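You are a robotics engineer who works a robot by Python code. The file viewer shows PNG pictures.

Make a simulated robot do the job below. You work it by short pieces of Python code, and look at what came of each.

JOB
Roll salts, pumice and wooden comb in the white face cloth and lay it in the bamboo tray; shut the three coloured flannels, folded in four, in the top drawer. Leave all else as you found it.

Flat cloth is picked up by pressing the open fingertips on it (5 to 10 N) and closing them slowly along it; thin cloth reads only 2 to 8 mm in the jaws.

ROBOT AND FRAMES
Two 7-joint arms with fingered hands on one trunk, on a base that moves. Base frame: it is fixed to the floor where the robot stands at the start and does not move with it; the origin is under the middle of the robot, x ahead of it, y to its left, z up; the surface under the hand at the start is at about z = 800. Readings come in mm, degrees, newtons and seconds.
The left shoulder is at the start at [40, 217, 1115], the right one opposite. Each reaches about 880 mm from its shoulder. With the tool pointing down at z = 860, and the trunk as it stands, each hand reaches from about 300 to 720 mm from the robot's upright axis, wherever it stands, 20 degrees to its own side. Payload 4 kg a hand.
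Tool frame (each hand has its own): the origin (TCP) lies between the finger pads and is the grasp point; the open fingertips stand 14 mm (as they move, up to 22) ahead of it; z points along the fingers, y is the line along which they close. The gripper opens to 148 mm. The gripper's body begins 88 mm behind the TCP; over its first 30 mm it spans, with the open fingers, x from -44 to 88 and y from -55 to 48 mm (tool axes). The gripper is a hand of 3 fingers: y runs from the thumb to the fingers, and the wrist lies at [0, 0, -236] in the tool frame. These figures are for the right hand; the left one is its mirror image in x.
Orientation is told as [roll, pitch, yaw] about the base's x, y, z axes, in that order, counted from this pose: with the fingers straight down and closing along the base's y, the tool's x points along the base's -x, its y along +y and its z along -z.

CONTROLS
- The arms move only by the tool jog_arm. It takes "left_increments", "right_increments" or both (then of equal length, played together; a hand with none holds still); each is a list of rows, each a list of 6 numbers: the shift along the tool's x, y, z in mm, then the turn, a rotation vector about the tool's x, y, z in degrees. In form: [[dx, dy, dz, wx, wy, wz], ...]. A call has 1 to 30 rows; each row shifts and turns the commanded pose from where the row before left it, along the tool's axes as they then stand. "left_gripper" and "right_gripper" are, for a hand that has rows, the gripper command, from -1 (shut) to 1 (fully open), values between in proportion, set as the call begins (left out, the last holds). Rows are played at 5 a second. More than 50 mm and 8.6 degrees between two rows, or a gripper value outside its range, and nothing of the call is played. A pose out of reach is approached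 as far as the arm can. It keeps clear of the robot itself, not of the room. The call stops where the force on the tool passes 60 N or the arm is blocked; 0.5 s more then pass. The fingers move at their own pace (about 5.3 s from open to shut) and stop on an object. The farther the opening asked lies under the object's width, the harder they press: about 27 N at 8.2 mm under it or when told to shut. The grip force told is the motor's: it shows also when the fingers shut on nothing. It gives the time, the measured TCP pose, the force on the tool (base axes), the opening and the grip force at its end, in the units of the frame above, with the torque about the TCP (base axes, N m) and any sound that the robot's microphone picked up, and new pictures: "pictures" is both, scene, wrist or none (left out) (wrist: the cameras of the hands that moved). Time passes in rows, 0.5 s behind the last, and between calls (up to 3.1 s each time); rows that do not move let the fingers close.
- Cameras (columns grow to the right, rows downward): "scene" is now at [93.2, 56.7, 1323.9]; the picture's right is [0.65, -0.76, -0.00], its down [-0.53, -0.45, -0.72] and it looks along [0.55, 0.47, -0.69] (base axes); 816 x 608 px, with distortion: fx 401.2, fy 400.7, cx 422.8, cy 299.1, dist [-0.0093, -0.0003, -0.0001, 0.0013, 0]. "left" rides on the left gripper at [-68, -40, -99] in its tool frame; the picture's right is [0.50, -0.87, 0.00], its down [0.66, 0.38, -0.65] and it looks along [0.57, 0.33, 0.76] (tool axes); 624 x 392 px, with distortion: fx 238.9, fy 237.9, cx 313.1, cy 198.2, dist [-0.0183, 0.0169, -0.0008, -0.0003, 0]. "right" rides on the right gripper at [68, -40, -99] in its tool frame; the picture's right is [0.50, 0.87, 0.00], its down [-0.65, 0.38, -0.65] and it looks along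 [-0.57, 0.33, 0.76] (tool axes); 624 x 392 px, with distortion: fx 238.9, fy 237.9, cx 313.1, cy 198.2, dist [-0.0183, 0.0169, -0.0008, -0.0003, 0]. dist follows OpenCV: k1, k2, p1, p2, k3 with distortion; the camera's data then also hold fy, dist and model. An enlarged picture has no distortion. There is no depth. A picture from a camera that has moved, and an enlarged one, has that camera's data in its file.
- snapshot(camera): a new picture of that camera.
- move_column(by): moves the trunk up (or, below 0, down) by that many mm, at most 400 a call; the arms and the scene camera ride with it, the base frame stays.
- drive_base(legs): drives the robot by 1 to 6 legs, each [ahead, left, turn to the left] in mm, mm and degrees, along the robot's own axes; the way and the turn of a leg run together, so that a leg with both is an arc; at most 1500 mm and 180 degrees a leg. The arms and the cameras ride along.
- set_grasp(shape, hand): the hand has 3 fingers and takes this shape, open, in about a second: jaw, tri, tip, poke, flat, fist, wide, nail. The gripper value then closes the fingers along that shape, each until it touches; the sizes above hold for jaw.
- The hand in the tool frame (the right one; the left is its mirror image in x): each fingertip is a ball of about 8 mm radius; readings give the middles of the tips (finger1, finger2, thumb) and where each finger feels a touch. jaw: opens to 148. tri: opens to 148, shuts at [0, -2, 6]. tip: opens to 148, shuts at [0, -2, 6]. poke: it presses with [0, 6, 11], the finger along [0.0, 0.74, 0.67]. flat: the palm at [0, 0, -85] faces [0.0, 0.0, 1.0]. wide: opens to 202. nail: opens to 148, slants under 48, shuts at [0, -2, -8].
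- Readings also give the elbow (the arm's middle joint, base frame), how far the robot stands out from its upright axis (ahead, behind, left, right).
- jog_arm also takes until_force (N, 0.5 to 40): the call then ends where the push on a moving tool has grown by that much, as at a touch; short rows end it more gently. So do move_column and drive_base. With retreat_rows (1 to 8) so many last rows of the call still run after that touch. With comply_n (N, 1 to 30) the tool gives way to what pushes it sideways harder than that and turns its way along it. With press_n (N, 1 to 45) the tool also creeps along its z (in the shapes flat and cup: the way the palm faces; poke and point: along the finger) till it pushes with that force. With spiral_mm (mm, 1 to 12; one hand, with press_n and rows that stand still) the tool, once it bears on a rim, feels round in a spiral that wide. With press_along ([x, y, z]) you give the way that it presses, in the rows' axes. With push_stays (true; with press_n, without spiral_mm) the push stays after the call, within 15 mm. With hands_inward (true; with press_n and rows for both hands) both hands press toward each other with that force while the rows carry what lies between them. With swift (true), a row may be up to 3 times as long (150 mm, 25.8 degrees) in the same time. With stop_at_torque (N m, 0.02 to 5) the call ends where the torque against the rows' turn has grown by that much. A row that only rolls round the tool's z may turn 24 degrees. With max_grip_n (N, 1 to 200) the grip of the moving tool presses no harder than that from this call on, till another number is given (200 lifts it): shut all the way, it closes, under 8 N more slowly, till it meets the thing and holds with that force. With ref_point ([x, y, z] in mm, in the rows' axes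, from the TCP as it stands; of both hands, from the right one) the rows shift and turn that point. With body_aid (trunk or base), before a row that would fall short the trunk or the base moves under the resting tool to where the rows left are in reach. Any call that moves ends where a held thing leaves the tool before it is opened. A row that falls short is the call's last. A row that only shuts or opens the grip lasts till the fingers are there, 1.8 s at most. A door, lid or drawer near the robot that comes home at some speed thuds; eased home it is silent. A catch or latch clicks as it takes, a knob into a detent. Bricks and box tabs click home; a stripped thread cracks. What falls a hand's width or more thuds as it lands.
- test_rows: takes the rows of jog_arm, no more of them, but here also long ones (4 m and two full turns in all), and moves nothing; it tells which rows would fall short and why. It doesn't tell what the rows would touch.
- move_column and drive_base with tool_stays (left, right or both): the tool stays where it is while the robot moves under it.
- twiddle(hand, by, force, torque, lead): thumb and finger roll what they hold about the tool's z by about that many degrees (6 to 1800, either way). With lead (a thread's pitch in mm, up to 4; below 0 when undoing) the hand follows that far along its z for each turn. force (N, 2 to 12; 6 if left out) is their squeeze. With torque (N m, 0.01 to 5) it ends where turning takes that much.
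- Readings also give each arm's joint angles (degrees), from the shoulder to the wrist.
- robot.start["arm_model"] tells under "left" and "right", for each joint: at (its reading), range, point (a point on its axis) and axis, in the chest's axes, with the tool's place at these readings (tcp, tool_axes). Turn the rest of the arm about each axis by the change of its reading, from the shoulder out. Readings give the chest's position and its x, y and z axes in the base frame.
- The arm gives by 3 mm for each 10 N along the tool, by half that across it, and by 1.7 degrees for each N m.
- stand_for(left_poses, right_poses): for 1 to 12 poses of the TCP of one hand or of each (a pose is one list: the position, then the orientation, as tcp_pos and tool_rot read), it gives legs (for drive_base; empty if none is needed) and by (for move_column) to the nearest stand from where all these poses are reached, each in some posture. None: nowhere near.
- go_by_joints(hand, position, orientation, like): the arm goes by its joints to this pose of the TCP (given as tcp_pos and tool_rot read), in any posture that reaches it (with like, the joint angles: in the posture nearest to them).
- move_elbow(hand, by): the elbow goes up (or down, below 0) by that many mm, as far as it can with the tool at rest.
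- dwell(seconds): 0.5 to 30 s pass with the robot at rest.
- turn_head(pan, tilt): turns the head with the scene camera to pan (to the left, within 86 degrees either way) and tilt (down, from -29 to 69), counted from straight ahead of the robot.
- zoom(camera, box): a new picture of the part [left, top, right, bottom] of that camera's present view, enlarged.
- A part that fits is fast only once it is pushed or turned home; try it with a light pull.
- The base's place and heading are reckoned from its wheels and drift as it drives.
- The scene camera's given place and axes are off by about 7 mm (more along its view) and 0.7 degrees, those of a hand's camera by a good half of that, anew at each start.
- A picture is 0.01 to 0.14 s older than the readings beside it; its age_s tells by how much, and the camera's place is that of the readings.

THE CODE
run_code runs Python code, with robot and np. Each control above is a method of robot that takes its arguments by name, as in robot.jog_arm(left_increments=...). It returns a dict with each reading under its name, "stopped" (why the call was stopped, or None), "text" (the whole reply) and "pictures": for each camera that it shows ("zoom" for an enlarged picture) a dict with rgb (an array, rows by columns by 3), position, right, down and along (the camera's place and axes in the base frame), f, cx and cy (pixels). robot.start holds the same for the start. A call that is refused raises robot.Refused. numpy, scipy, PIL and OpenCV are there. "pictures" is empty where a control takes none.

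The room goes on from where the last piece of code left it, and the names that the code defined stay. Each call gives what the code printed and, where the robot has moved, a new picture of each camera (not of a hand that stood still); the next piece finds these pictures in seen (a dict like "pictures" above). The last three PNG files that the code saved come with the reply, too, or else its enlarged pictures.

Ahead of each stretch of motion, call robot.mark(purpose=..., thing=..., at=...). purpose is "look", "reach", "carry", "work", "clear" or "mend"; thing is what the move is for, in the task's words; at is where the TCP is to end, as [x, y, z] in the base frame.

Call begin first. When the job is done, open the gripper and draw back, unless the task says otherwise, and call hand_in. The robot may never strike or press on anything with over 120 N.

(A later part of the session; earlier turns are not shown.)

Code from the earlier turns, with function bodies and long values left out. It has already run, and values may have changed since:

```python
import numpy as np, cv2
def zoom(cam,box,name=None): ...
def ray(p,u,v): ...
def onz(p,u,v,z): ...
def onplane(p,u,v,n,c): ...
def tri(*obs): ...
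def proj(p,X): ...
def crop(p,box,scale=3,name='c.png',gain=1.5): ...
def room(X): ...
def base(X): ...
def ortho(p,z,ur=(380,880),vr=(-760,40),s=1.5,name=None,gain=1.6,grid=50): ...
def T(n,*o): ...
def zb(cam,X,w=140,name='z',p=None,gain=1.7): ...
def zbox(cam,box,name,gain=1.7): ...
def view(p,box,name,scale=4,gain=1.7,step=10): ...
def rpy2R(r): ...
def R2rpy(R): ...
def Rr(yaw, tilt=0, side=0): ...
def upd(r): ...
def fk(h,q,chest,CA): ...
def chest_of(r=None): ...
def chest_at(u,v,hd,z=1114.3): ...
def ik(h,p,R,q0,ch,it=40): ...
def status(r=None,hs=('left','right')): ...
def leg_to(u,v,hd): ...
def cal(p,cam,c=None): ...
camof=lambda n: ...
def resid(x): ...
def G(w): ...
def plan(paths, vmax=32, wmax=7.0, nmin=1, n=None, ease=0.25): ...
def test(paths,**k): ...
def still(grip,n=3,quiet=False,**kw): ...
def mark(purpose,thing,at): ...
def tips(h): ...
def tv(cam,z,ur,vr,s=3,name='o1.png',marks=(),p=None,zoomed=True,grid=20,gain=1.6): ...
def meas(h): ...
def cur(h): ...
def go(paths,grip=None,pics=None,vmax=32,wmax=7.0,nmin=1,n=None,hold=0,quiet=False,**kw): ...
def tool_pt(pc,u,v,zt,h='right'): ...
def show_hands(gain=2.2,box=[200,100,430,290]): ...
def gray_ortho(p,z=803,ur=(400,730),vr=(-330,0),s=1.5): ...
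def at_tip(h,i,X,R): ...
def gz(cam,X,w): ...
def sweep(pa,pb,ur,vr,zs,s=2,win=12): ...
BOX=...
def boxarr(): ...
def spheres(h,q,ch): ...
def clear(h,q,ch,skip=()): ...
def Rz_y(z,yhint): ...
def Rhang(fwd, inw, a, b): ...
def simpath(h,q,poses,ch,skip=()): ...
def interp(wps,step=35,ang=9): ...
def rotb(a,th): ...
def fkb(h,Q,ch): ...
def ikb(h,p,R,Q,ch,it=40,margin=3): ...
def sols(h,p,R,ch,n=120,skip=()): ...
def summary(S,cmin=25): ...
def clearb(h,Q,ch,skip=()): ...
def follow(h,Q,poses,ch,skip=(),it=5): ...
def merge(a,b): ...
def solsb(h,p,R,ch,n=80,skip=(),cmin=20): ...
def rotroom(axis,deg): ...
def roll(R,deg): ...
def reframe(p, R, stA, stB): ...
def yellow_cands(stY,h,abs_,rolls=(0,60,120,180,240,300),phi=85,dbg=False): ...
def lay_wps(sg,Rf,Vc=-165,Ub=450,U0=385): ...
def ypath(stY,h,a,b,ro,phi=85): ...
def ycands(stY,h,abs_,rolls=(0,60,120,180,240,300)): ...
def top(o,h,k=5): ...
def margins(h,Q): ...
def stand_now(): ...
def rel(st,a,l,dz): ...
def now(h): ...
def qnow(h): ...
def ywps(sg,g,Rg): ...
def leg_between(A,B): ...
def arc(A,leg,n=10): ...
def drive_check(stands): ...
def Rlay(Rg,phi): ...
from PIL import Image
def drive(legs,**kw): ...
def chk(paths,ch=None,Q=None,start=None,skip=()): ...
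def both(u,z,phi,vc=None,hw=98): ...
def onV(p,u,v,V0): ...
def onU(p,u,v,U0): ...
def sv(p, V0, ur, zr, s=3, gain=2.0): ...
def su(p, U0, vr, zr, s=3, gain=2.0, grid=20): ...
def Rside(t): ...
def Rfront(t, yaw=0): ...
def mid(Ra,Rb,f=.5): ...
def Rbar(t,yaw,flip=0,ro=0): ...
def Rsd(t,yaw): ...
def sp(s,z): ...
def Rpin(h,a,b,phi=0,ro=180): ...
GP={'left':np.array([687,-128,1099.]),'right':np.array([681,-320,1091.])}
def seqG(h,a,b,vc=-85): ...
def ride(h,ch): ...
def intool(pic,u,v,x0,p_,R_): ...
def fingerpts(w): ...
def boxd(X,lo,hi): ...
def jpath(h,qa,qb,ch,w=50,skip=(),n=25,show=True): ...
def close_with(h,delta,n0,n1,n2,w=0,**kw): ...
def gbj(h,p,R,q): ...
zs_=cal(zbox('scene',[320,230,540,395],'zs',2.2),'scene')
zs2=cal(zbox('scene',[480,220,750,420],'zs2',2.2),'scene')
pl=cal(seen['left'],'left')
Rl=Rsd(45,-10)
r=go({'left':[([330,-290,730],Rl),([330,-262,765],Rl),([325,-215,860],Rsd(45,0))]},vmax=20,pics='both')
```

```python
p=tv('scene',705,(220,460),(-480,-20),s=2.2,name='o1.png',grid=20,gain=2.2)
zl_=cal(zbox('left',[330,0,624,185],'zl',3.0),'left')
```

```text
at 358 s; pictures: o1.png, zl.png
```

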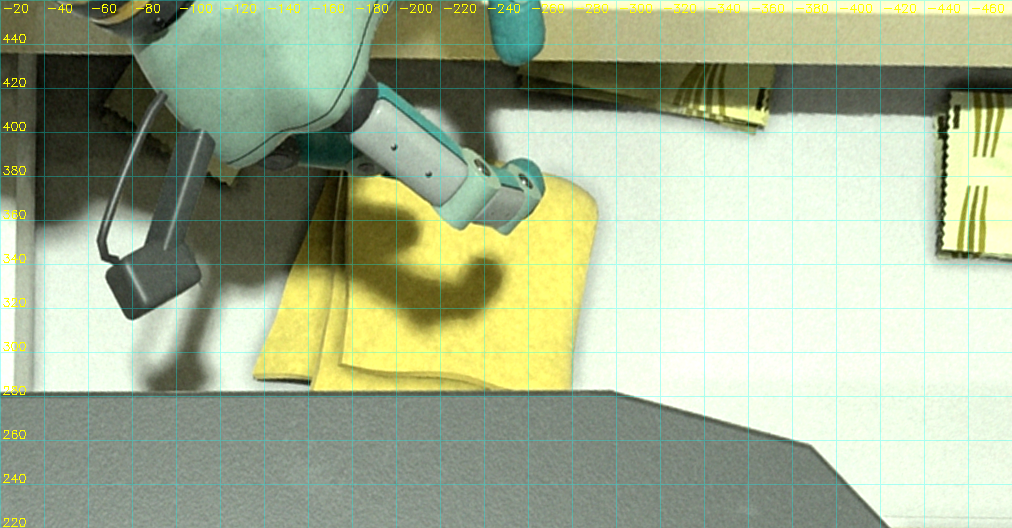

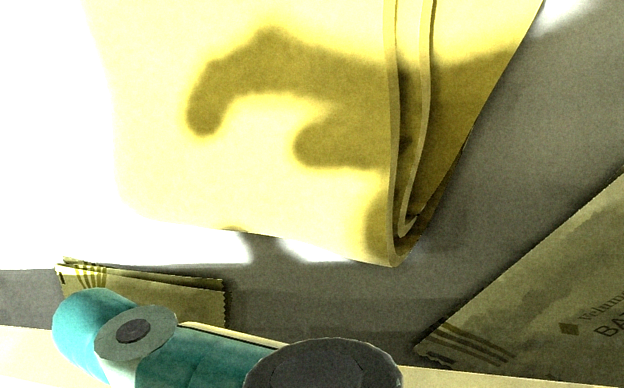

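```python
def seqG2(h,a,b,g,vc=-87):
    s=1 if h=='left' else -1;R0_=Rpin(h,a,b)
    return [(g-60*room(R0_[:,2]),R0_),(g,R0_),(g+[-130,20,25],Rpin(h,a,b,25)),([440,vc+s*100-35,1060],Rpin(h,a,b,62)),([350,vc+s*100,990],Rpin(h,a,b,75)),([570,vc+s*100,897],Rpin(h,a,b,70)),([436,vc+s*100,834],Rpin(h,a,b,90))]
Rr0=now('right')[1]
for b in(30,15):
    w=seqG2('right',43,b,GP['right'])
    print('right',b);chk({'right':[([125,-352,725],Rr0),([190,-375,860],Rr0),([430,-380,980],mid(Rr0,w[0][1]))]+w},skip=('rail','dhandle'))
for b in(-10,15,30):
    w=seqG2('left',43,b,GP['left']);Rl0=now('left')[1]
    print('left',b);chk({'left':[([480,-140,980],mid(Rl0,w[0][1]))]+w},skip=('rail',))
```

```text
right 30
right [ 125 -352  725] {'err': 0, 'cl': 36, 'lim': 31, 'jump': 3, 'tot': 6} [-21.  52. -69. 113. -59. -67.   8.] elb [-112. -611. 1016.]
right [ 190 -375  860] {'err': 0, 'cl': 4, 'lim': 3, 'jump': 6, 'tot': 28} [-18.  67. -62. 141. -37. -71.  -8.] elb [ -70. -667. 1088.]
right [ 430 -380  980] {'err': 0, 'cl': -13, 'lim': 3, 'jump': 9, 'tot': 59} [  8.  65. -38. 118. -50. -12.  22.] elb [  15. -664. 1085.]
right [ 637. -355. 1071.] {'err': 0, 'cl': 28, 'lim': 32, 'jump': 11, 'tot': 67} [ 35.  23. -12.  63. -53.  48.  -4.] elb [ 186. -478.  989.]
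right [ 681. -320. 1091.] {'err': 0, 'cl': 106, 'lim': 41, 'jump': 5, 'tot': 10} [ 44.  18. -14.  53. -54.  48.  -6.] elb [ 230. -447. 1017.]
right [ 551. -300. 1116.] {'err': 0, 'cl': 36, 'lim': 35, 'jump': 25, 'tot': 97} [ 64.  58. -81. 109. -37. -19.  69.] elb [ 166. -635. 1160.]
right [ 440 -222 1060] {'err': 0, 'cl': 33, 'lim': 13, 'jump': 17, 'tot': 63} [  96.   53. -115.  131.   26.  -41.   62.] elb [ 210. -614. 1263.]
right [ 350 -187  990] {'err': 0, 'cl': 60, 'lim': 3, 'jump': 4, 'tot': 15} [  87.   48. -115.  141.   29.  -56.   73.] elb [ 232. -592. 1221.]
right [ 570 -187  897] {'err': 0, 'cl': 79, 'lim': 10, 'jump': 9, 'tot': 55} [  80.   32. -116.   85.   17.  -12.   57.] elb [ 285. -509. 1180.]
right [ 436 -187  834] {'err': 0, 'cl': 58, 'lim': 20, 'jump': 4, 'tot': 16} [  82.   34. -127.  102.   28.  -17.   63.] elb [ 277. -525. 1186.]
right 15
right [ 125 -352  725] {'err': 0, 'cl': 36, 'lim': 31, 'jump': 3, 'tot': 6} [-21.  52. -69. 113. -59. -67.   8.] elb [-112. -611. 1016.]
right [ 190 -375  860] {'err': 0, 'cl': 4, 'lim': 3, 'jump': 6, 'tot': 28} [-18.  67. -62. 141. -37. -71.  -8.] elb [ -70. -667. 1088.]
right [ 430 -380  980] {'err': 0, 'cl': -13, 'lim': 3, 'jump': 7, 'tot': 55} [ 16.  69. -47. 120. -29. -16.   1.] elb [  29. -673. 1110.]
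right [ 637. -360. 1080.] {'err': 0, 'cl': 7, 'lim': 29, 'jump': 10, 'tot': 56} [ 42.  38. -36.  68. -35.  36. -10.] elb [ 187. -549. 1044.]
right [ 681. -320. 1091.] {'err': 0, 'cl': 138, 'lim': 53, 'jump': 6, 'tot': 10} [ 50.  30. -39.  58. -37.  37. -10.] elb [ 231. -508. 1058.]
right [ 551. -300. 1116.] {'err': 0, 'cl': 32, 'lim': 37, 'jump': 18, 'tot': 70} [ 78.  59. -93. 107. -21.  -8.  45.] elb [ 174. -639. 1206.]
right [ 440 -222 1060] {'err': 0, 'cl': 33, 'lim': 12, 'jump': 15, 'tot': 47} [ 114.   47. -135.  124.   20.  -18.   55.] elb [ 218. -593. 1337.]
right [ 350 -187  990] {'err': 0, 'cl': 81, 'lim': 10, 'jump': 3, 'tot': 13} [ 103.   44. -133.  134.   23.  -31.   63.] elb [ 242. -578. 1293.]
right [ 570 -187  897] {'err': 0, 'cl': 85, 'lim': 15, 'jump': 10, 'tot': 58} [  88.   26. -130.   77.   12.    9.   51.] elb [ 304. -481. 1219.]
right [ 436 -187  834] {'err': 0, 'cl': 58, 'lim': 8, 'jump': 4, 'tot': 16} [  89.   28. -139.   93.   17.    7.   59.] elb [ 298. -495. 1220.]
left -10
left [ 480 -140  980] {'err': 0, 'cl': 61, 'lim': 34, 'jump': 4, 'tot': 24} [ 65.  34. -81. 109.  56. -46. -16.] elb [ 257.  275. 1118.]
left [ 643.  -88. 1106.] {'err': 0, 'cl': 57, 'lim': 36, 'jump': 7, 'tot': 37} [ 69.  33. -76.  85.  29. -12. -47.] elb [ 272.  266. 1141.]
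left [ 687. -128. 1099.] {'err': 0, 'cl': 66, 'lim': 46, 'jump': 8, 'tot': 16} [ 73.  23. -81.  70.  29.  -5. -49.] elb [ 301.  209. 1153.]
left [ 557. -108. 1124.] {'err': 0, 'cl': 77, 'lim': 40, 'jump': 11, 'tot': 36} [ 86.  38. -90. 104.  59. -34. -29.] elb [ 274.  293. 1231.]
left [ 440  -22 1060] {'err': 0, 'cl': 71, 'lim': 33, 'jump': 12, 'tot': 56} [  96.   51. -104.  111.  114.  -42.  -47.] elb [ 220.  358. 1271.]
left [350  13 990] {'err': 0, 'cl': 35, 'lim': 24, 'jump': 3, 'tot': 9} [  91.   59. -108.  120.  117.  -43.  -48.] elb [ 180.  392. 1242.]
left [570  13 897] {'err': 0, 'cl': 21, 'lim': 18, 'jump': 14, 'tot': 66} [ 73.  30. -92.  53. 146. -62. -88.] elb [ 284.  252. 1154.]
left [436  13 834] {'err': 0, 'cl': 40, 'lim': 17, 'jump': 5, 'tot': 19} [  69.   38. -100.   72.  147.  -61.  -74.] elb [ 251.  296. 1136.]
left 15
left [ 480 -140  980] {'err': 0, 'cl': 54, 'lim': 32, 'jump': 6, 'tot': 36} [ 54.  35. -74. 110.  43. -38.  -9.] elb [ 227.  282. 1072.]
left [ 643.  -88. 1088.] {'err': 0, 'cl': 55, 'lim': 37, 'jump': 10, 'tot': 47} [ 48.  24. -52.  77.   2.   7. -35.] elb [ 237.  220. 1036.]
left [ 687. -128. 1099.] {'err': 0, 'cl': 63, 'lim': 39, 'jump': 8, 'tot': 15} [ 55.  16. -55.  62.   1.  12. -35.] elb [ 273.  167. 1061.]
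left [ 557. -108. 1124.] {'err': 0, 'cl': 54, 'lim': 35, 'jump': 16, 'tot': 50} [ 59.  35. -63. 109.  32. -38.  -8.] elb [ 243.  282. 1099.]
left [ 440  -22 1060] {'err': 0, 'cl': -26, 'lim': 20, 'jump': 9, 'tot': 43} [ 68.  55. -73. 124.  75. -49.   1.] elb [ 186.  376. 1170.]
left [350  13 990] {'err': 0, 'cl': -32, 'lim': 12, 'jump': 3, 'tot': 10} [ 60.  65. -77. 132.  77. -46.   1.] elb [ 129.  411. 1165.]
left [570  13 897] {'err': 0, 'cl': -38, 'lim': 18, 'jump': 10, 'tot': 58} [ 60.  39. -74.  75. 111. -41. -56.] elb [ 233.  300. 1104.]
left [436  13 834] {'err': 0, 'cl': -3, 'lim': 53, 'jump': 5, 'tot': 19} [ 56.  47. -84.  91. 110. -43. -37.] elb [ 196.  339. 1102.]
left 30
left [ 480 -140  980] {'err': 0, 'cl': 59, 'lim': 32, 'jump': 7, 'tot': 43} [ 47.  35. -68. 110.  36. -33.  -5.] elb [ 207.  279. 1044.]
left [ 643.  -93. 1079.] {'err': 0, 'cl': 65, 'lim': 37, 'jump': 13, 'tot': 56} [ 40.  14. -38.  70.  -7.  19. -34.] elb [218. 165. 992.]
left [ 687. -128. 1099.] {'err': 0, 'cl': 63, 'lim': 30, 'jump': 8, 'tot': 15} [ 49.   7. -39.  55.  -9.  24. -35.] elb [ 258.  120. 1027.]
left [ 557. -108. 1124.] {'err': 0, 'cl': 98, 'lim': 34, 'jump': 19, 'tot': 63} [ 43.  27. -47. 110.  20. -39.  -3.] elb [ 212.  239. 1019.]
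left [ 440  -22 1060] {'err': 0, 'cl': -10, 'lim': 13, 'jump': 8, 'tot': 42} [ 45.  48. -48. 131.  62. -67.  20.] elb [ 166.  350. 1079.]
left [350  13 990] {'err': 0, 'cl': -13, 'lim': 4, 'jump': 3, 'tot': 12} [ 33.  59. -48. 140.  64. -63.  24.] elb [  98.  395. 1088.]
left [570  13 897] {'err': 0, 'cl': -2, 'lim': 11, 'jump': 10, 'tot': 55} [ 45.  38. -55.  84.  81. -42. -27.] elb [ 197.  296. 1048.]
left [436  13 834] {'err': 0, 'cl': 12, 'lim': 43, 'jump': 6, 'tot': 22} [ 38.  46. -60. 101.  82. -51.  -5.] elb [ 149.  336. 1044.]
at 358 s; pictures: none, as the robot has not moved
```

```python
RpR=Rpin('right',43,30);RpL=Rpin('left',43,-10);Rl0=now('left')[1]
wR=[([128,-346,720],Rr0),([165,-322,815],Rr0),([330,-285,890],mid(Rr0,RpR,.2)),([540,-335,1010],mid(RpR,Rr0,.15))]
wL=[([335,-205,875],Rl0),([365,-170,905],mid(Rl0,RpL,.15)),([430,-115,970],mid(Rl0,RpL,.45)),([560,-70,1085],mid(RpL,Rl0,.05))]
chk({'right':wR,'left':wL},skip=('dhandle',))
mark('clear','top drawer',wR[0][0])
r=still({'right':50},n=7)
r=upd(robot.turn_head(pan=-5,tilt=38))
mark('reach','green flannel',GP['right'])
r=go({'right':wR[:3],'left':wL[:3]},grip={'left':60},vmax=28,pics='scene')
```

```text
right [ 128 -346  720] {'err': 0, 'cl': 33, 'lim': 32, 'jump': 2, 'tot': 5} [-21.  51. -69. 112. -59. -66.   7.] elb [-112. -605. 1009.]
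right [ 165 -322  815] {'err': 0, 'cl': 18, 'lim': 10, 'jump': 8, 'tot': 22} [-19.  54. -66. 134. -41. -72. -12.] elb [ -98. -621. 1023.]
right [ 330 -285  890] {'err': 0, 'cl': 24, 'lim': 7, 'jump': 5, 'tot': 27} [  7.  53. -60. 135. -15. -58. -20.] elb [  12. -618. 1014.]
right [ 540 -335 1010] {'err': 0, 'cl': 41, 'lim': 13, 'jump': 11, 'tot': 84} [ 17.  35. -20.  90. -40.  26.  -6.] elb [  85. -539.  965.]
left [ 335 -205  875] {'err': 0, 'cl': 107, 'lim': 38, 'jump': 5, 'tot': 5} [ 59.  26. -88. 106.  83. -49.  -2.] elb [ 260.  229. 1076.]
left [ 365 -170  905] {'err': 0, 'cl': 75, 'lim': 32, 'jump': 5, 'tot': 10} [ 61.  32. -86. 112.  73. -50.  -2.] elb [ 253.  261. 1093.]
left [ 430 -115  970] {'err': 0, 'cl': 30, 'lim': 25, 'jump': 5, 'tot': 18} [ 62.  40. -81. 119.  56. -49. -10.] elb [ 233.  306. 1115.]
left [ 560  -70 1085] {'err': 0, 'cl': 19, 'lim': 26, 'jump': 6, 'tot': 32} [ 61.  42. -72. 106.  23. -26. -34.] elb [ 228.  315. 1118.]
t 360.7 stopped: None
right tcp [ 159.7 -342.8  699.5] z [0.85, 0.18, -0.5] y [-0.43, 0.79, -0.44] F [-2.9  1.7 -1.2] w 50.8 gf 0.2 elb [ -95.5 -594.6  994. ] q [-16.  48. -68. 108. -58. -63.   7.]
robot [ -73.5 -124. ] hd -0.1 chest z 1248.5 out [460.0, 280.0, 400.0, 550.0]
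  > right_touch: [-, -, [-5.7, -34.9, 14.1]]
t 362.8 stopped: None
right tcp [ 157.9 -343.   700.3] z [0.85, 0.18, -0.5] y [-0.43, 0.79, -0.45] F [-1.7  0.5 -0.8] w 51.6 gf 0.1 elb [ -96.7 -595.4  995. ] q [-17.  49. -68. 108. -58. -63.   7.]
left tcp [ 327.  -212.3  863.8] z [0.0, -0.71, -0.71] y [-0.01, -0.71, 0.71] F [-1.5 -0.   0.4] w 58.1 gf 0.1 elb [ 257.3  224.1 1065. ] q [ 57.  26. -88. 106.  80. -49.  -0.]
robot [ -73.4 -124.1] hd -0.1 chest z 1248.5 out [460.0, 280.0, 400.0, 550.0]
  > right_touch: [-, -, [-5.1, -38.3, 15.1]]
  > right hand out of reach, approached as far as the arm can: row 1 (row 1: the arm would meet the robot's body; short by 9.0 mm and 0.0 degrees)
at 363 s; pictures: scene, right, left
```

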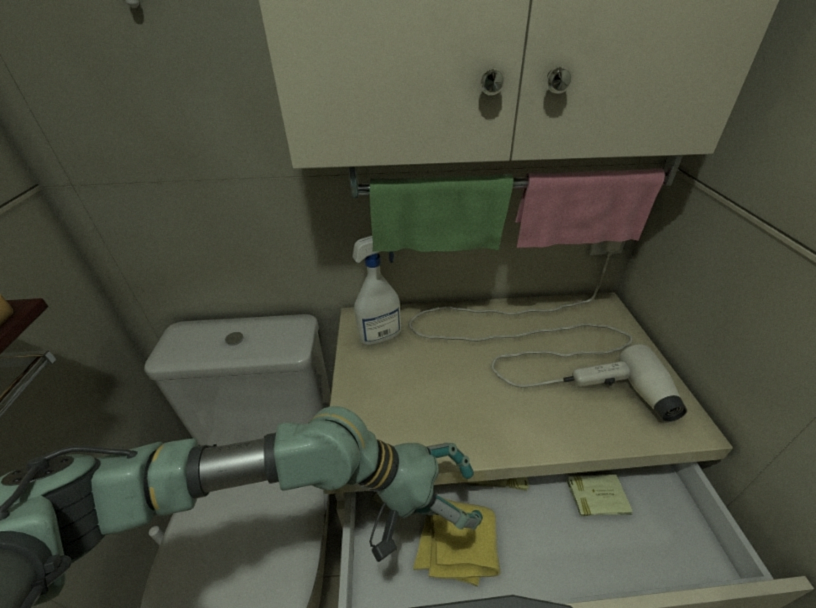

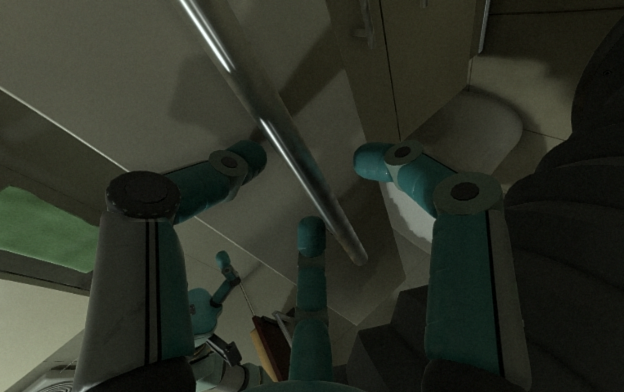

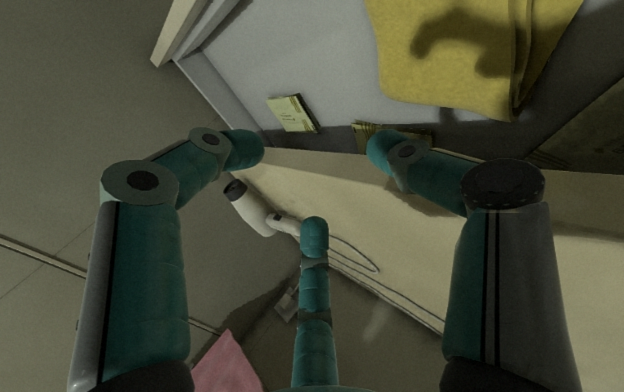

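```python
print(tips('right'))
def tr(paths,**k):
    rows,poses=plan(paths,**k)
    t=robot.test_rows(**{h+'_increments':v for h,v in rows.items()})['text']
    print(len(next(iter(rows.values()))),'rows:',t.split('fingertips at')[0][:420])
Rr0=now('right')[1]
for a in([145,-343,715],[140,-365,712],[135,-385,712],[148,-360,740]):
    tr({'right':[(a,Rr0)]})
Ry=rotroom([0,0,1],12)@Rr0
tr({'right':[([140,-350,712],Ry)]})
tr({'right':[([140,-365,712],Rr0),([140,-365,810],Rr0),([300,-320,870],Rr0)]})
```

```text
[[ 147.  -345.4  667.8]
 [ 164.4 -311.3  711. ]
 [ 177.7 -369.8  713. ]]
2 rows: right hand would fall short: row 1, 2 (row 1: the arm would meet the robot's body; short by 10.0 mm and 0.0 degrees; no clear posture reaches the last pose from here; it does with the base 71.0 mm ahead and 71.0 to the left; it does with the tool turned by [2.0, 10.0, 11.0] degrees about the base axes; with body_aid the robot looks for a place from which the rows are in reach)
right 
3 rows: every row is in reach
right 
3 rows: every row is in reach
right 
3 rows: every row is in reach
right 
3 rows: every row is in reach
right 
12 rows: every row is in reach
right
at 363 s; pictures: scene
```

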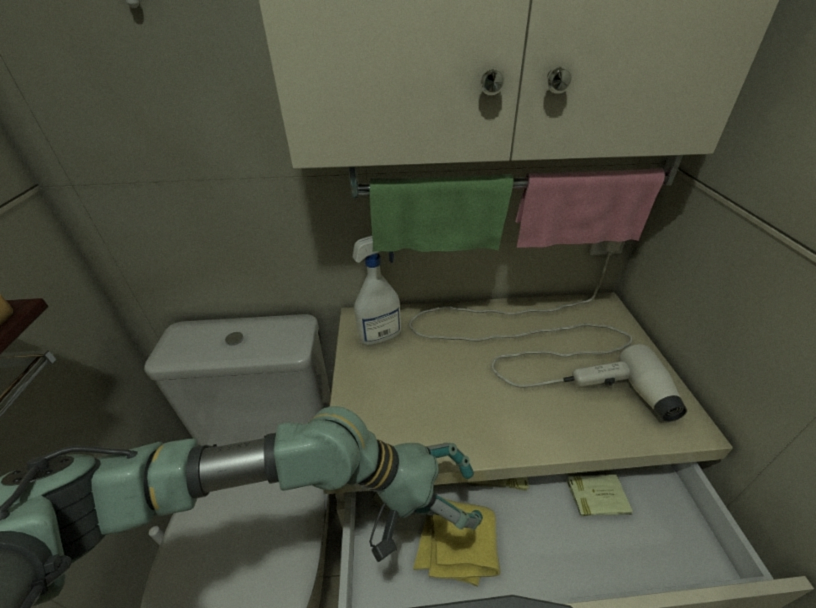

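```python
BOX['dfront']=([186,-730,639],[224,3,760]);BOX['dhandle']=([146,-468,691],[186,-262,705])
wR=[([131,-370,708],Rr0),([136,-364,795],Rr0),([250,-325,825],Rr0),([380,-290,890],mid(Rr0,RpR,.2))]
wL=[([330,-208,870],Rl0),([345,-190,888],mid(Rl0,RpL,.08)),([380,-160,915],mid(Rl0,RpL,.2)),([450,-120,975],mid(Rl0,RpL,.45))]
chk({'right':wR,'left':wL},skip=('dhandle',))
tr({'right':wR,'left':wL},vmax=26)
```

```text
right [ 131 -370  708] {'err': 0, 'cl': 46, 'lim': 36, 'jump': 3, 'tot': 6} [-20.  53. -68. 108. -62. -65.  13.] elb [-107. -613. 1016.]
right [ 136 -364  795] {'err': 0, 'cl': 28, 'lim': 16, 'jump': 7, 'tot': 20} [-24.  60. -67. 128. -52. -70.   1.] elb [-105. -643. 1055.]
right [ 250 -325  825] {'err': 0, 'cl': 29, 'lim': 10, 'jump': 7, 'tot': 27} [ -6.  54. -62. 134. -25. -69. -20.] elb [ -46. -620. 1013.]
right [ 380 -290  890] {'err': 0, 'cl': 37, 'lim': 10, 'jump': 4, 'tot': 20} [ 14.  52. -59. 128.  -9. -53. -23.] elb [  41. -612. 1015.]
left [ 330 -208  870] {'err': 0, 'cl': 110, 'lim': 38, 'jump': 2, 'tot': 2} [ 58.  26. -88. 106.  82. -49.  -2.] elb [ 258.  226. 1071.]
left [ 345 -190  888] {'err': 0, 'cl': 92, 'lim': 34, 'jump': 6, 'tot': 6} [ 60.  29. -87. 110.  76. -50.  -0.] elb [ 255.  244. 1082.]
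left [ 380 -160  915] {'err': 0, 'cl': 67, 'lim': 31, 'jump': 3, 'tot': 5} [ 62.  33. -86. 113.  71. -50.  -4.] elb [ 251.  269. 1099.]
left [ 450 -120  975] {'err': 0, 'cl': 39, 'lim': 29, 'jump': 4, 'tot': 12} [ 64.  39. -82. 114.  59. -48. -13.] elb [ 243.  297. 1121.]
19 rows: every row is in reach
left
at 363 s; pictures: scene
```

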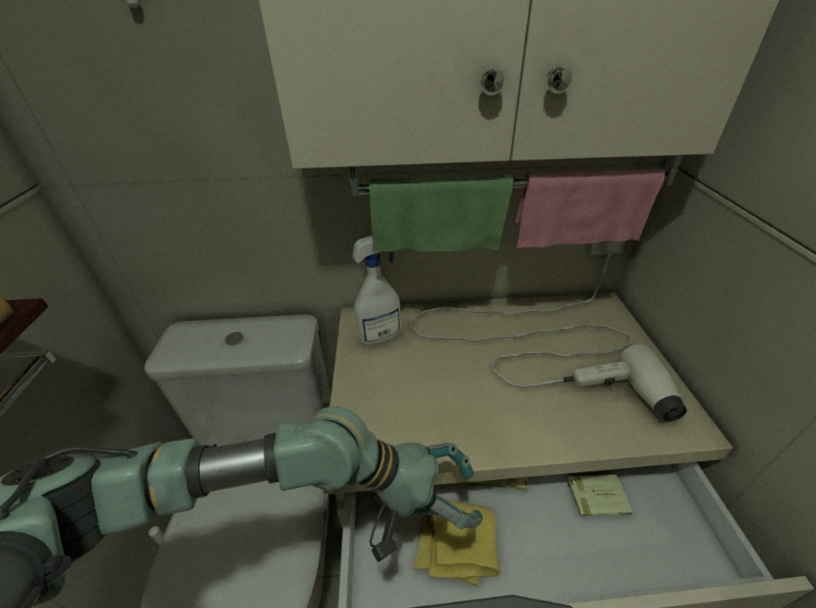

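```python
wR=[([131,-370,708],Rr0),([136,-364,800],Rr0),([250,-325,838],Rr0),([380,-290,895],mid(Rr0,RpR,.2))]
r=go({'right':wR,'left':wL},vmax=24,pics='both')
zs_=cal(zbox('scene',[340,150,560,314],'zs',2.0),'scene')
```

```text
t 367.4 stopped: None
right tcp [ 380.4 -289.6  894.9] z [0.86, 0.35, -0.38] y [-0.46, 0.85, -0.27] F [-1.   0.4 -0.1] w 50.2 gf 0.0 elb [  40.7 -614.3 1017. ] q [ 14.  53. -58. 130.  -8. -55. -23.]
left tcp [ 450.1 -119.2  975.1] z [0.45, -0.67, -0.6] y [-0.47, -0.74, 0.47] F [-1.9 -0.   0.1] w 58.1 gf 0.0 elb [ 243.2  299.8 1121. ] q [ 64.  39. -81. 116.  58. -49. -11.]
robot [ -73.4 -124.2] hd -0.1 chest z 1247.9 out [560.0, 280.0, 490.0, 570.0]
at 367 s; pictures: scene, right, left, zs.png
```

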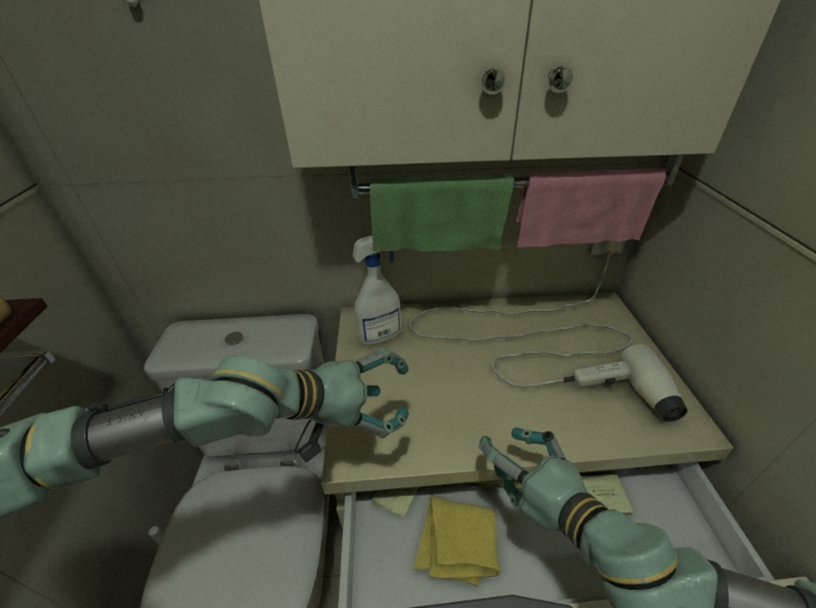

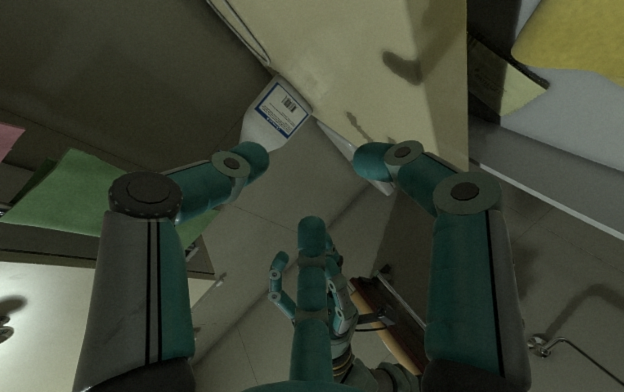

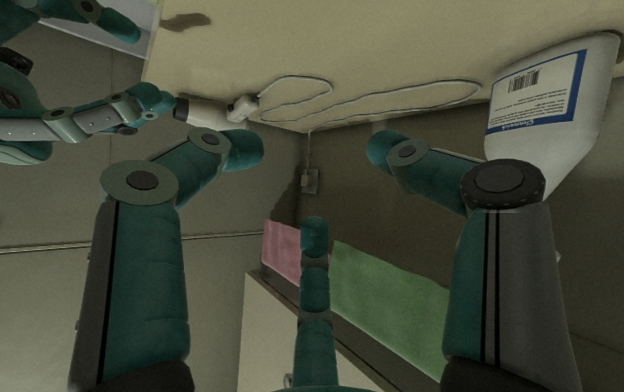

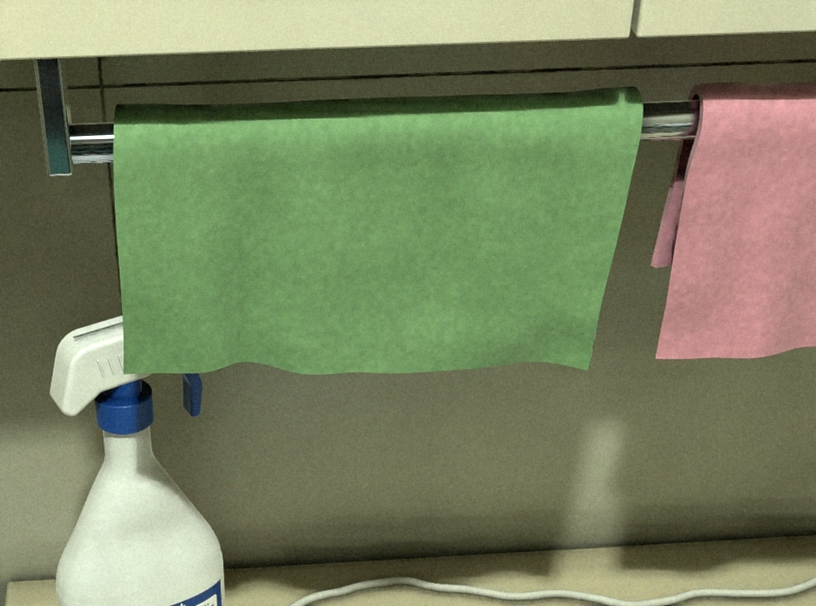

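```python
pl=cal(seen['left'],'left');pr=cal(seen['right'],'right')
T('green right',(zs_,589,369),(pr,71,148),(pl,334,240))
T('pink left',(zs_,656,359),(pr,25,130))
print(onU(zs_,124,373,686),onU(zs_,589,369,681))
GP={'left':np.array([686,-128,1098.]),'right':np.array([681,-320,1092.])}
preR=GP['right']-70*room(RpR[:,2]);preL=GP['left']-70*room(RpL[:,2])
wR=[([520,-325,1000],mid(RpR,Rr0,.25)),(preR,RpR)];wL=[([560,-80,1075],mid(RpL,Rl0,.1)),(preL,RpL)]
chk({'right':wR,'left':wL});tr({'right':wR,'left':wL},vmax=26)
```

```text
green right [ 677.2 -336.9 1077.5] [0.4, 1.9, 2.1]
pink left [ 682.1 -373.5 1077.8] [0.3, 0.3]
[ 686.  -101.6 1084.6] [ 681.  -338.1 1074.7]
right [ 520 -325 1000] {'err': 0, 'cl': 48, 'lim': 18, 'jump': 12, 'tot': 66} [ 17.  42. -30.  98. -28.  12. -11.] elb [  75. -574.  988.]
right [ 630. -361. 1068.] {'err': 0, 'cl': 96, 'lim': 53, 'jump': 10, 'tot': 34} [ 36.  31. -27.  64. -27.  42. -16.] elb [ 179. -516. 1008.]
left [ 560  -80 1075] {'err': 0, 'cl': 27, 'lim': 29, 'jump': 6, 'tot': 29} [ 63.  40. -74. 106.  29. -29. -34.] elb [ 236.  308. 1120.]
left [ 635.  -81. 1106.] {'err': 0, 'cl': 37, 'lim': 44, 'jump': 6, 'tot': 18} [ 69.  35. -77.  88.  25. -13. -43.] elb [ 267.  277. 1141.]
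15 rows: every row is in reach
left
at 367 s; pictures: scene
```

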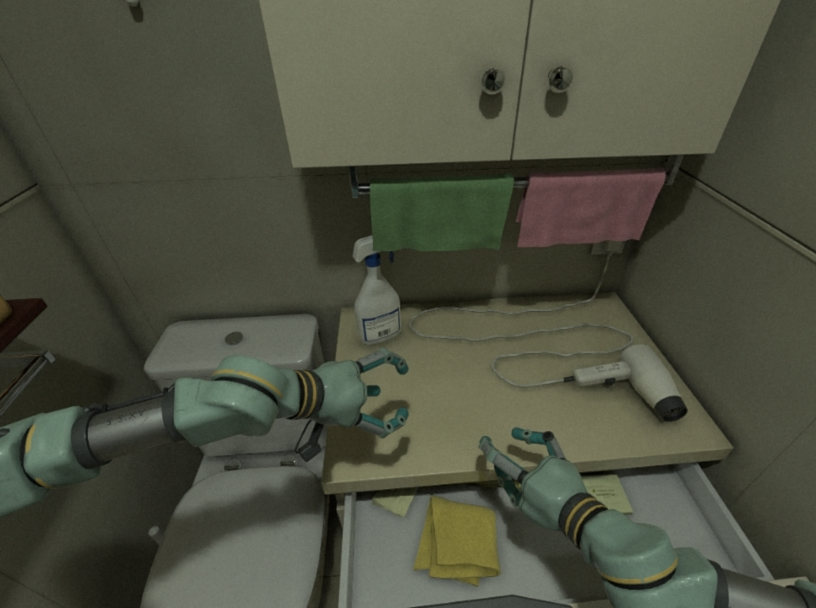

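```python
zR=room(RpR[:,2]);zL=room(RpL[:,2])
GP={'left':np.array([684,-121,1101.])-6*zL,'right':np.array([678,-317,1094.])-6*zR}
wR=[([520,-322,1000],mid(RpR,Rr0,.25)),(GP['right']-55*zR,RpR)];wL=[([560,-85,1075],mid(RpL,Rl0,.1)),(GP['left']-55*zL,RpL)]
r=go({'right':wR,'left':wL},grip={'right':58},vmax=26,pics='both')
print(tips('left'),tips('right'))
zs_=cal(zbox('scene',[340,150,560,314],'zs',2.0),'scene')
show_hands(2.2,[160,60,480,300])
```

```text
t 371.5 stopped: None
right tcp [ 633.4 -352.3 1072.8] z [0.73, 0.59, 0.34] y [-0.68, 0.63, 0.37] F [ 0.4 -0.5 -1.1] w 57.7 gf 0.0 elb [ 178.8 -520.1 1009. ] q [ 36.  32. -29.  68. -24.  39. -16.]
left tcp [ 639.4  -80.5 1107.9] z [0.73, -0.67, -0.12] y [-0.68, -0.72, -0.12] F [-2.  -0.   0.1] w 58.2 gf 0.1 elb [ 267.   279.4 1145. ] q [ 70.  35. -77.  89.  26. -13. -42.]
robot [ -73.4 -124.2] hd -0.1 chest z 1247.9 out [750.0, 280.0, 480.0, 470.0]
[[ 631.   -93.1 1073.8]
 [ 630.  -104.3 1137.2]
 [ 670.9  -57.3 1111.9]] [[ 625.2 -320.8 1053.8]
 [ 625.4 -352.1 1108.9]
 [ 662.8 -372.7 1061.4]]
at 372 s; pictures: scene, right, left, zs.png, hands.png
```

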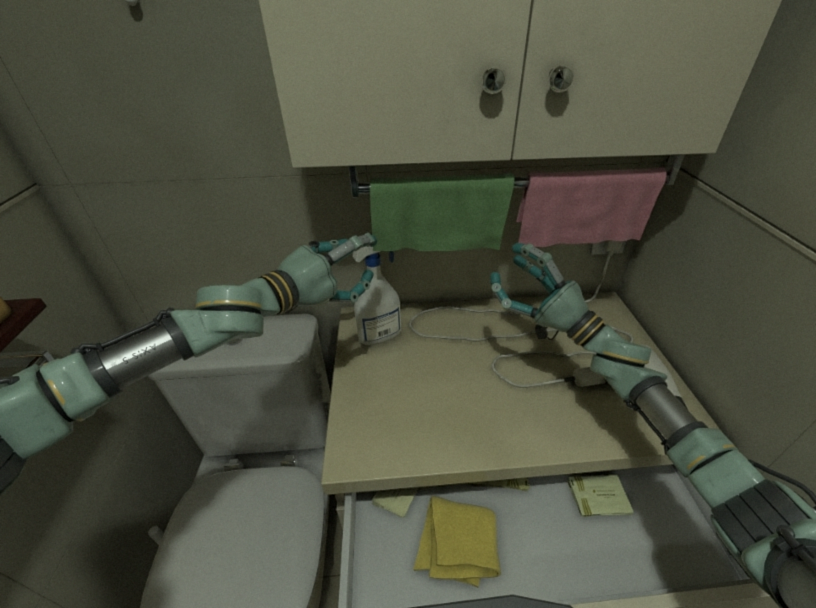

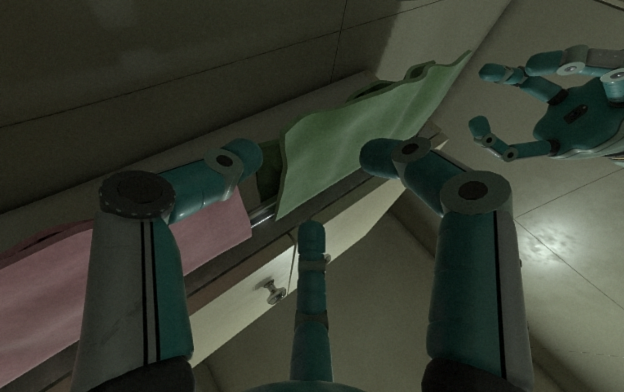

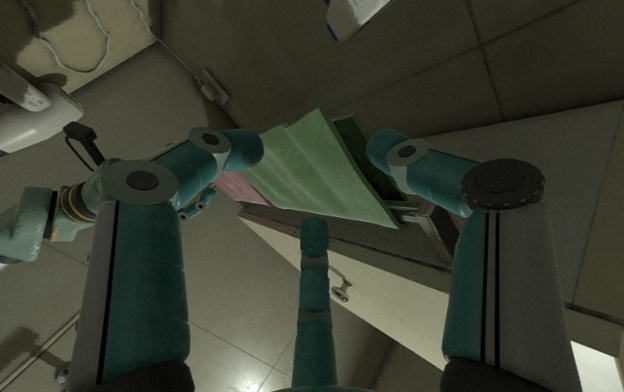

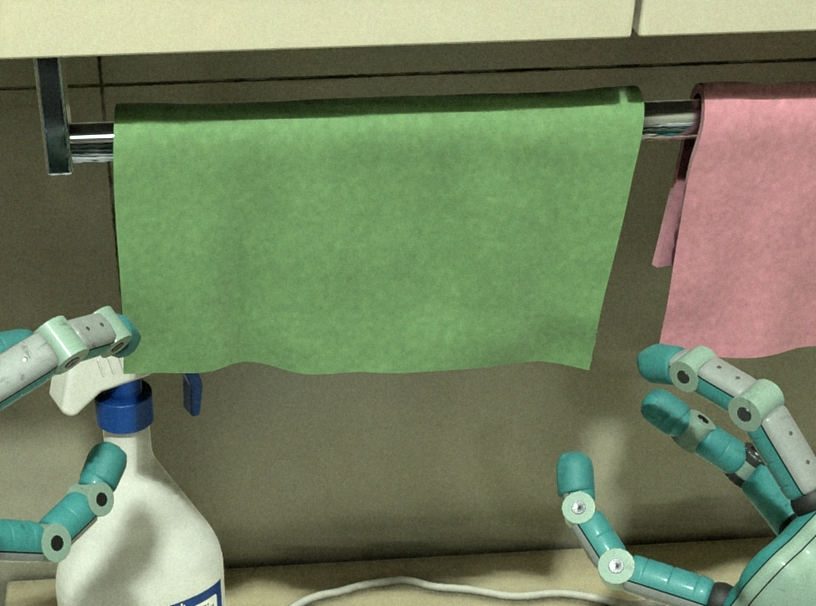

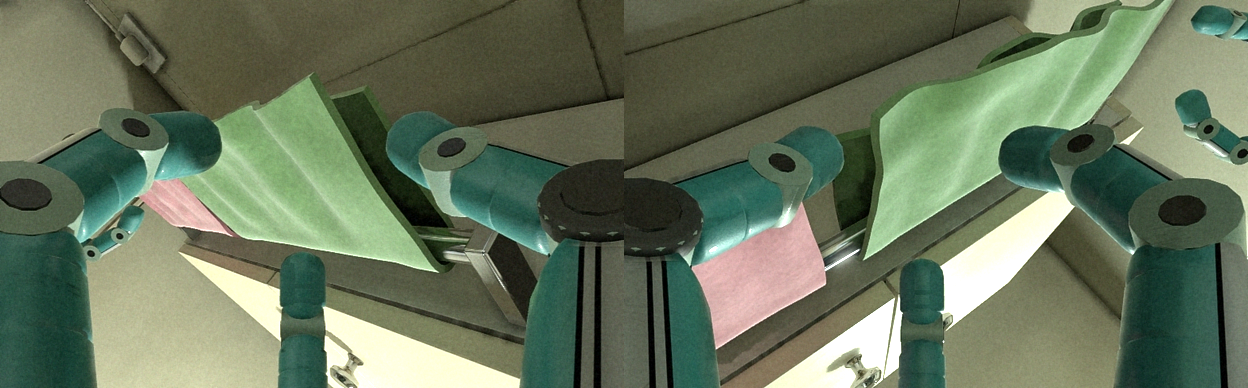

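```python
pl=cal(seen['left'],'left');pr=cal(seen['right'],'right')
T('left corner',(zs_,124,373),(pl,317,108),(pr,472,51))
T('right corner',(zs_,590,369),(pr,284,133))
print('back left',onV(pl,351,116,-101),'back right',onV(pr,278,139,-337))
for V0 in(-101,):print('left edge',onV(pl,345,150,V0),onV(pl,375,192,V0))
print('right edge',onV(pr,287,170,-337),onV(pr,281,200,-337))
```

```text
left corner [ 685.  -102.5 1085.2] [1.0, 1.0, 1.1]
right corner [ 679.1 -338.6 1076.4] [1.4, 1.4]
back left [ 702.  -101.  1104.3] back right [ 690.7 -337.  1094.7]
left edge [ 681.8 -101.  1117.1] [ 681.7 -101.  1158.6]
right edge [ 678.1 -337.  1117.5] [ 686.1 -337.  1178.7]
at 372 s; pictures: none, as the robot has not moved
```

```python
za=cal(zbox('right',[330,25,490,125],'za',2.6),'right')
zb=cal(zbox('right',[220,105,340,180],'zb',3.2),'right')
zc=cal(zbox('left',[260,85,400,173],'zc',3.0),'left')
```

```text
at 372 s; pictures: za.png, zb.png, zc.png
```

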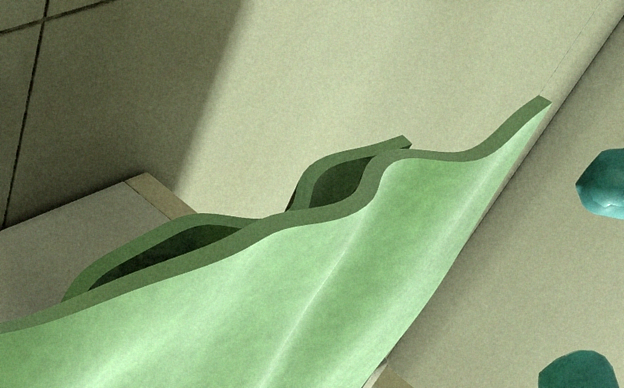

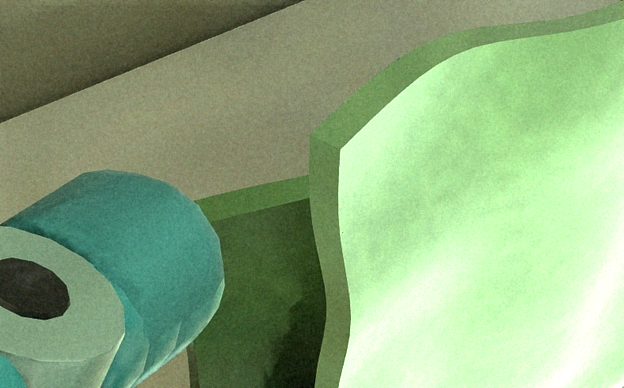

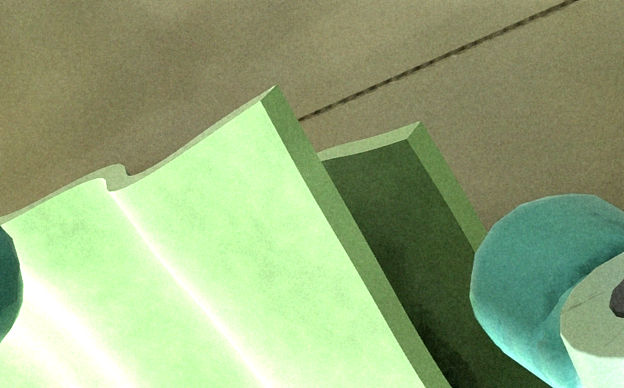

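```python
T('front left',(za,551,101),(zc,261,98))
T('back left',(za,411,143),(zc,406,136))
for V0 in(-330,-337,-344):print(onV(zb,188,228,V0))
print(onV(zb,340,149,-338.6))
```

```text
front left [ 685.9 -103.4 1085.2] [0.5, 0.5]
back left [ 711.3 -111.5 1108.8] [0.5, 0.5]
[ 745.1 -330.  1164.4]
[ 729.7 -337.  1144.7]
[ 714.3 -344.  1125. ]
[ 679.4 -338.6 1078.5]
at 372 s; pictures: none, as the robot has not moved
```

```python
GP={'left':np.array([685,-123,1099.])-6*zL,'right':np.array([682,-319,1092.])-6*zR}
r=go({'right':[(GP['right'],RpR)],'left':[(GP['left'],RpL)]},vmax=14,pics='both')
print(tips('left'),tips('right'))
show_hands(2.4,[180,60,460,280])
```

```text
t 373.3 stopped: None
right tcp [ 677.9 -322.7 1089.9] z [0.73, 0.59, 0.34] y [-0.68, 0.63, 0.37] F [ 0.6 -0.5 -0.4] w 57.7 gf 0.0 elb [ 222.3 -486.7 1030. ] q [ 45.  26. -32.  57. -26.  40. -17.]
left tcp [ 680.9 -119.3 1099.5] z [0.73, -0.67, -0.12] y [-0.68, -0.72, -0.12] F [-2.2  0.3  0.4] w 58.2 gf 0.1 elb [ 296.1  226.8 1151. ] q [ 72.  26. -80.  75.  25.  -8. -44.]
robot [ -73.4 -124.2] hd -0.1 chest z 1247.9 out [790.0, 280.0, 420.0, 440.0]
[[ 672.5 -132.  1065.4]
 [ 671.5 -143.1 1128.8]
 [ 712.4  -96.1 1103.5]] [[ 669.6 -291.2 1070.9]
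 [ 669.8 -322.6 1126. ]
 [ 707.2 -343.1 1078.5]]
at 373 s; pictures: scene, right, left, hands.png
```

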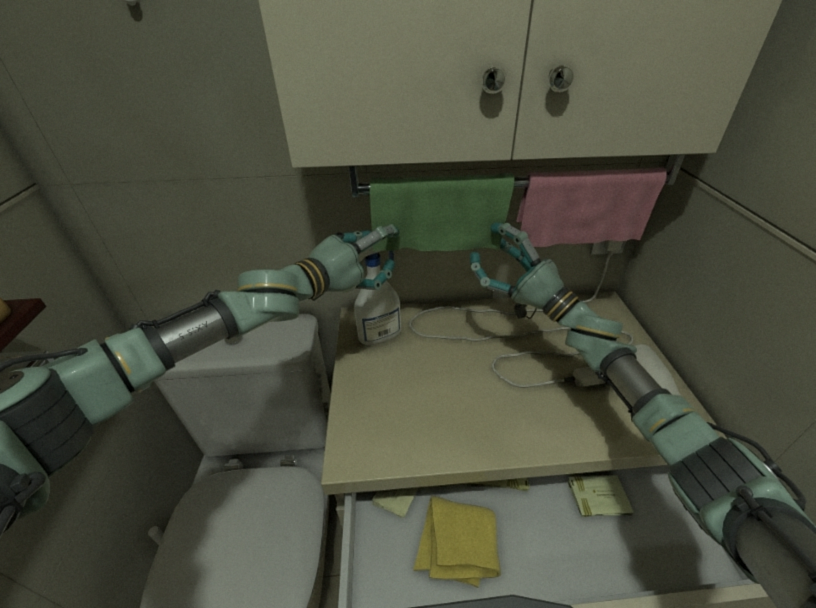

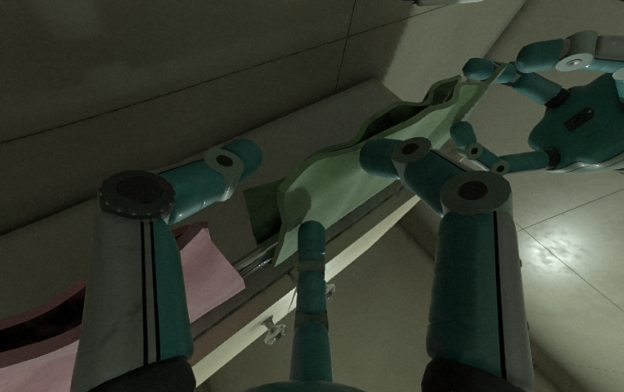

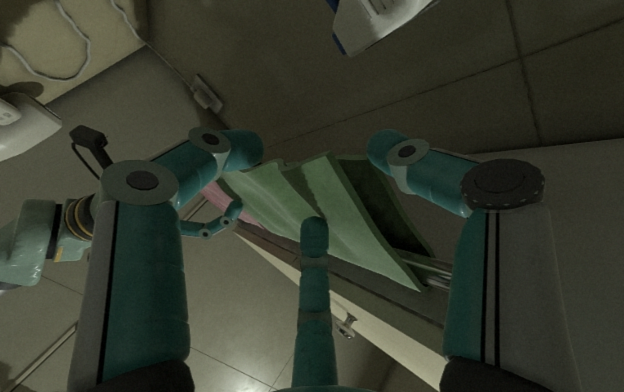

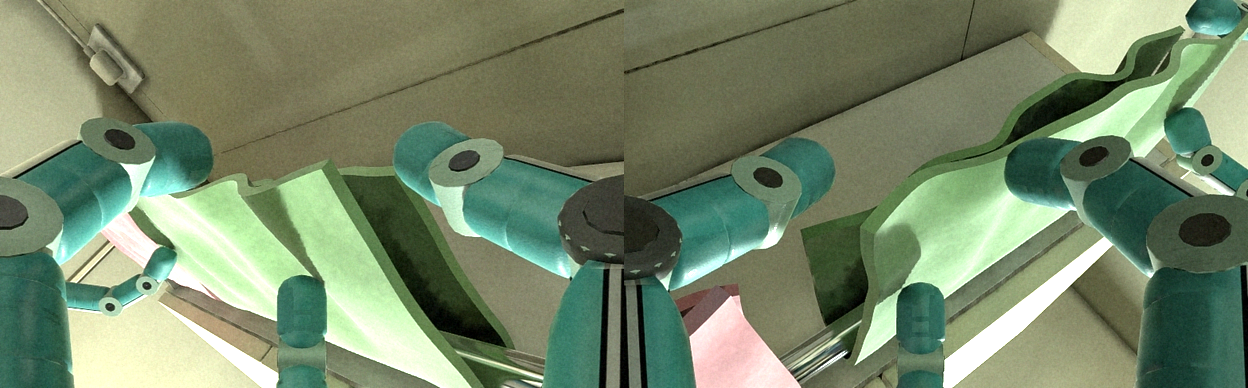

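```python
r=still({'left':0,'right':0},n=11,max_grip_n=18,pictures='both')
print(r['left_fingertips'],r['right_fingertips'])
show_hands(2.4,[200,90,440,270])
zs_=cal(zbox('scene',[340,150,560,314],'zs',2.0),'scene')
```

```text
t 378.8 stopped: None
left tcp [ 680.9 -119.3 1099.2] z [0.73, -0.67, -0.12] y [-0.68, -0.72, -0.12] F [-1.9  0.3  0.4] w 0.0 gf 17.8 elb [ 296.1  226.8 1151. ] q [ 72.  26. -80.  75.  25.  -8. -44.]
right tcp [ 678.  -322.4 1090.6] z [0.73, 0.59, 0.34] y [-0.68, 0.63, 0.37] F [ 0.6 -0.9 -0.4] w 0.0 gf 18.0 elb [ 222.3 -486.7 1030. ] q [ 45.  26. -32.  58. -26.  40. -17.]
robot [ -73.4 -124.2] hd -0.1 chest z 1247.9 out [770.0, 280.0, 420.0, 440.0]
[[-8.1, 5.4, 6.6], [8.6, 6.9, 7.2], [-0.6, -7.6, 7.0]] [[8.5, 6.4, 7.2], [-10.5, 6.5, 6.9], [0.0, -5.4, 6.9]]
at 379 s; pictures: scene, right, left, hands.png, zs.png
```

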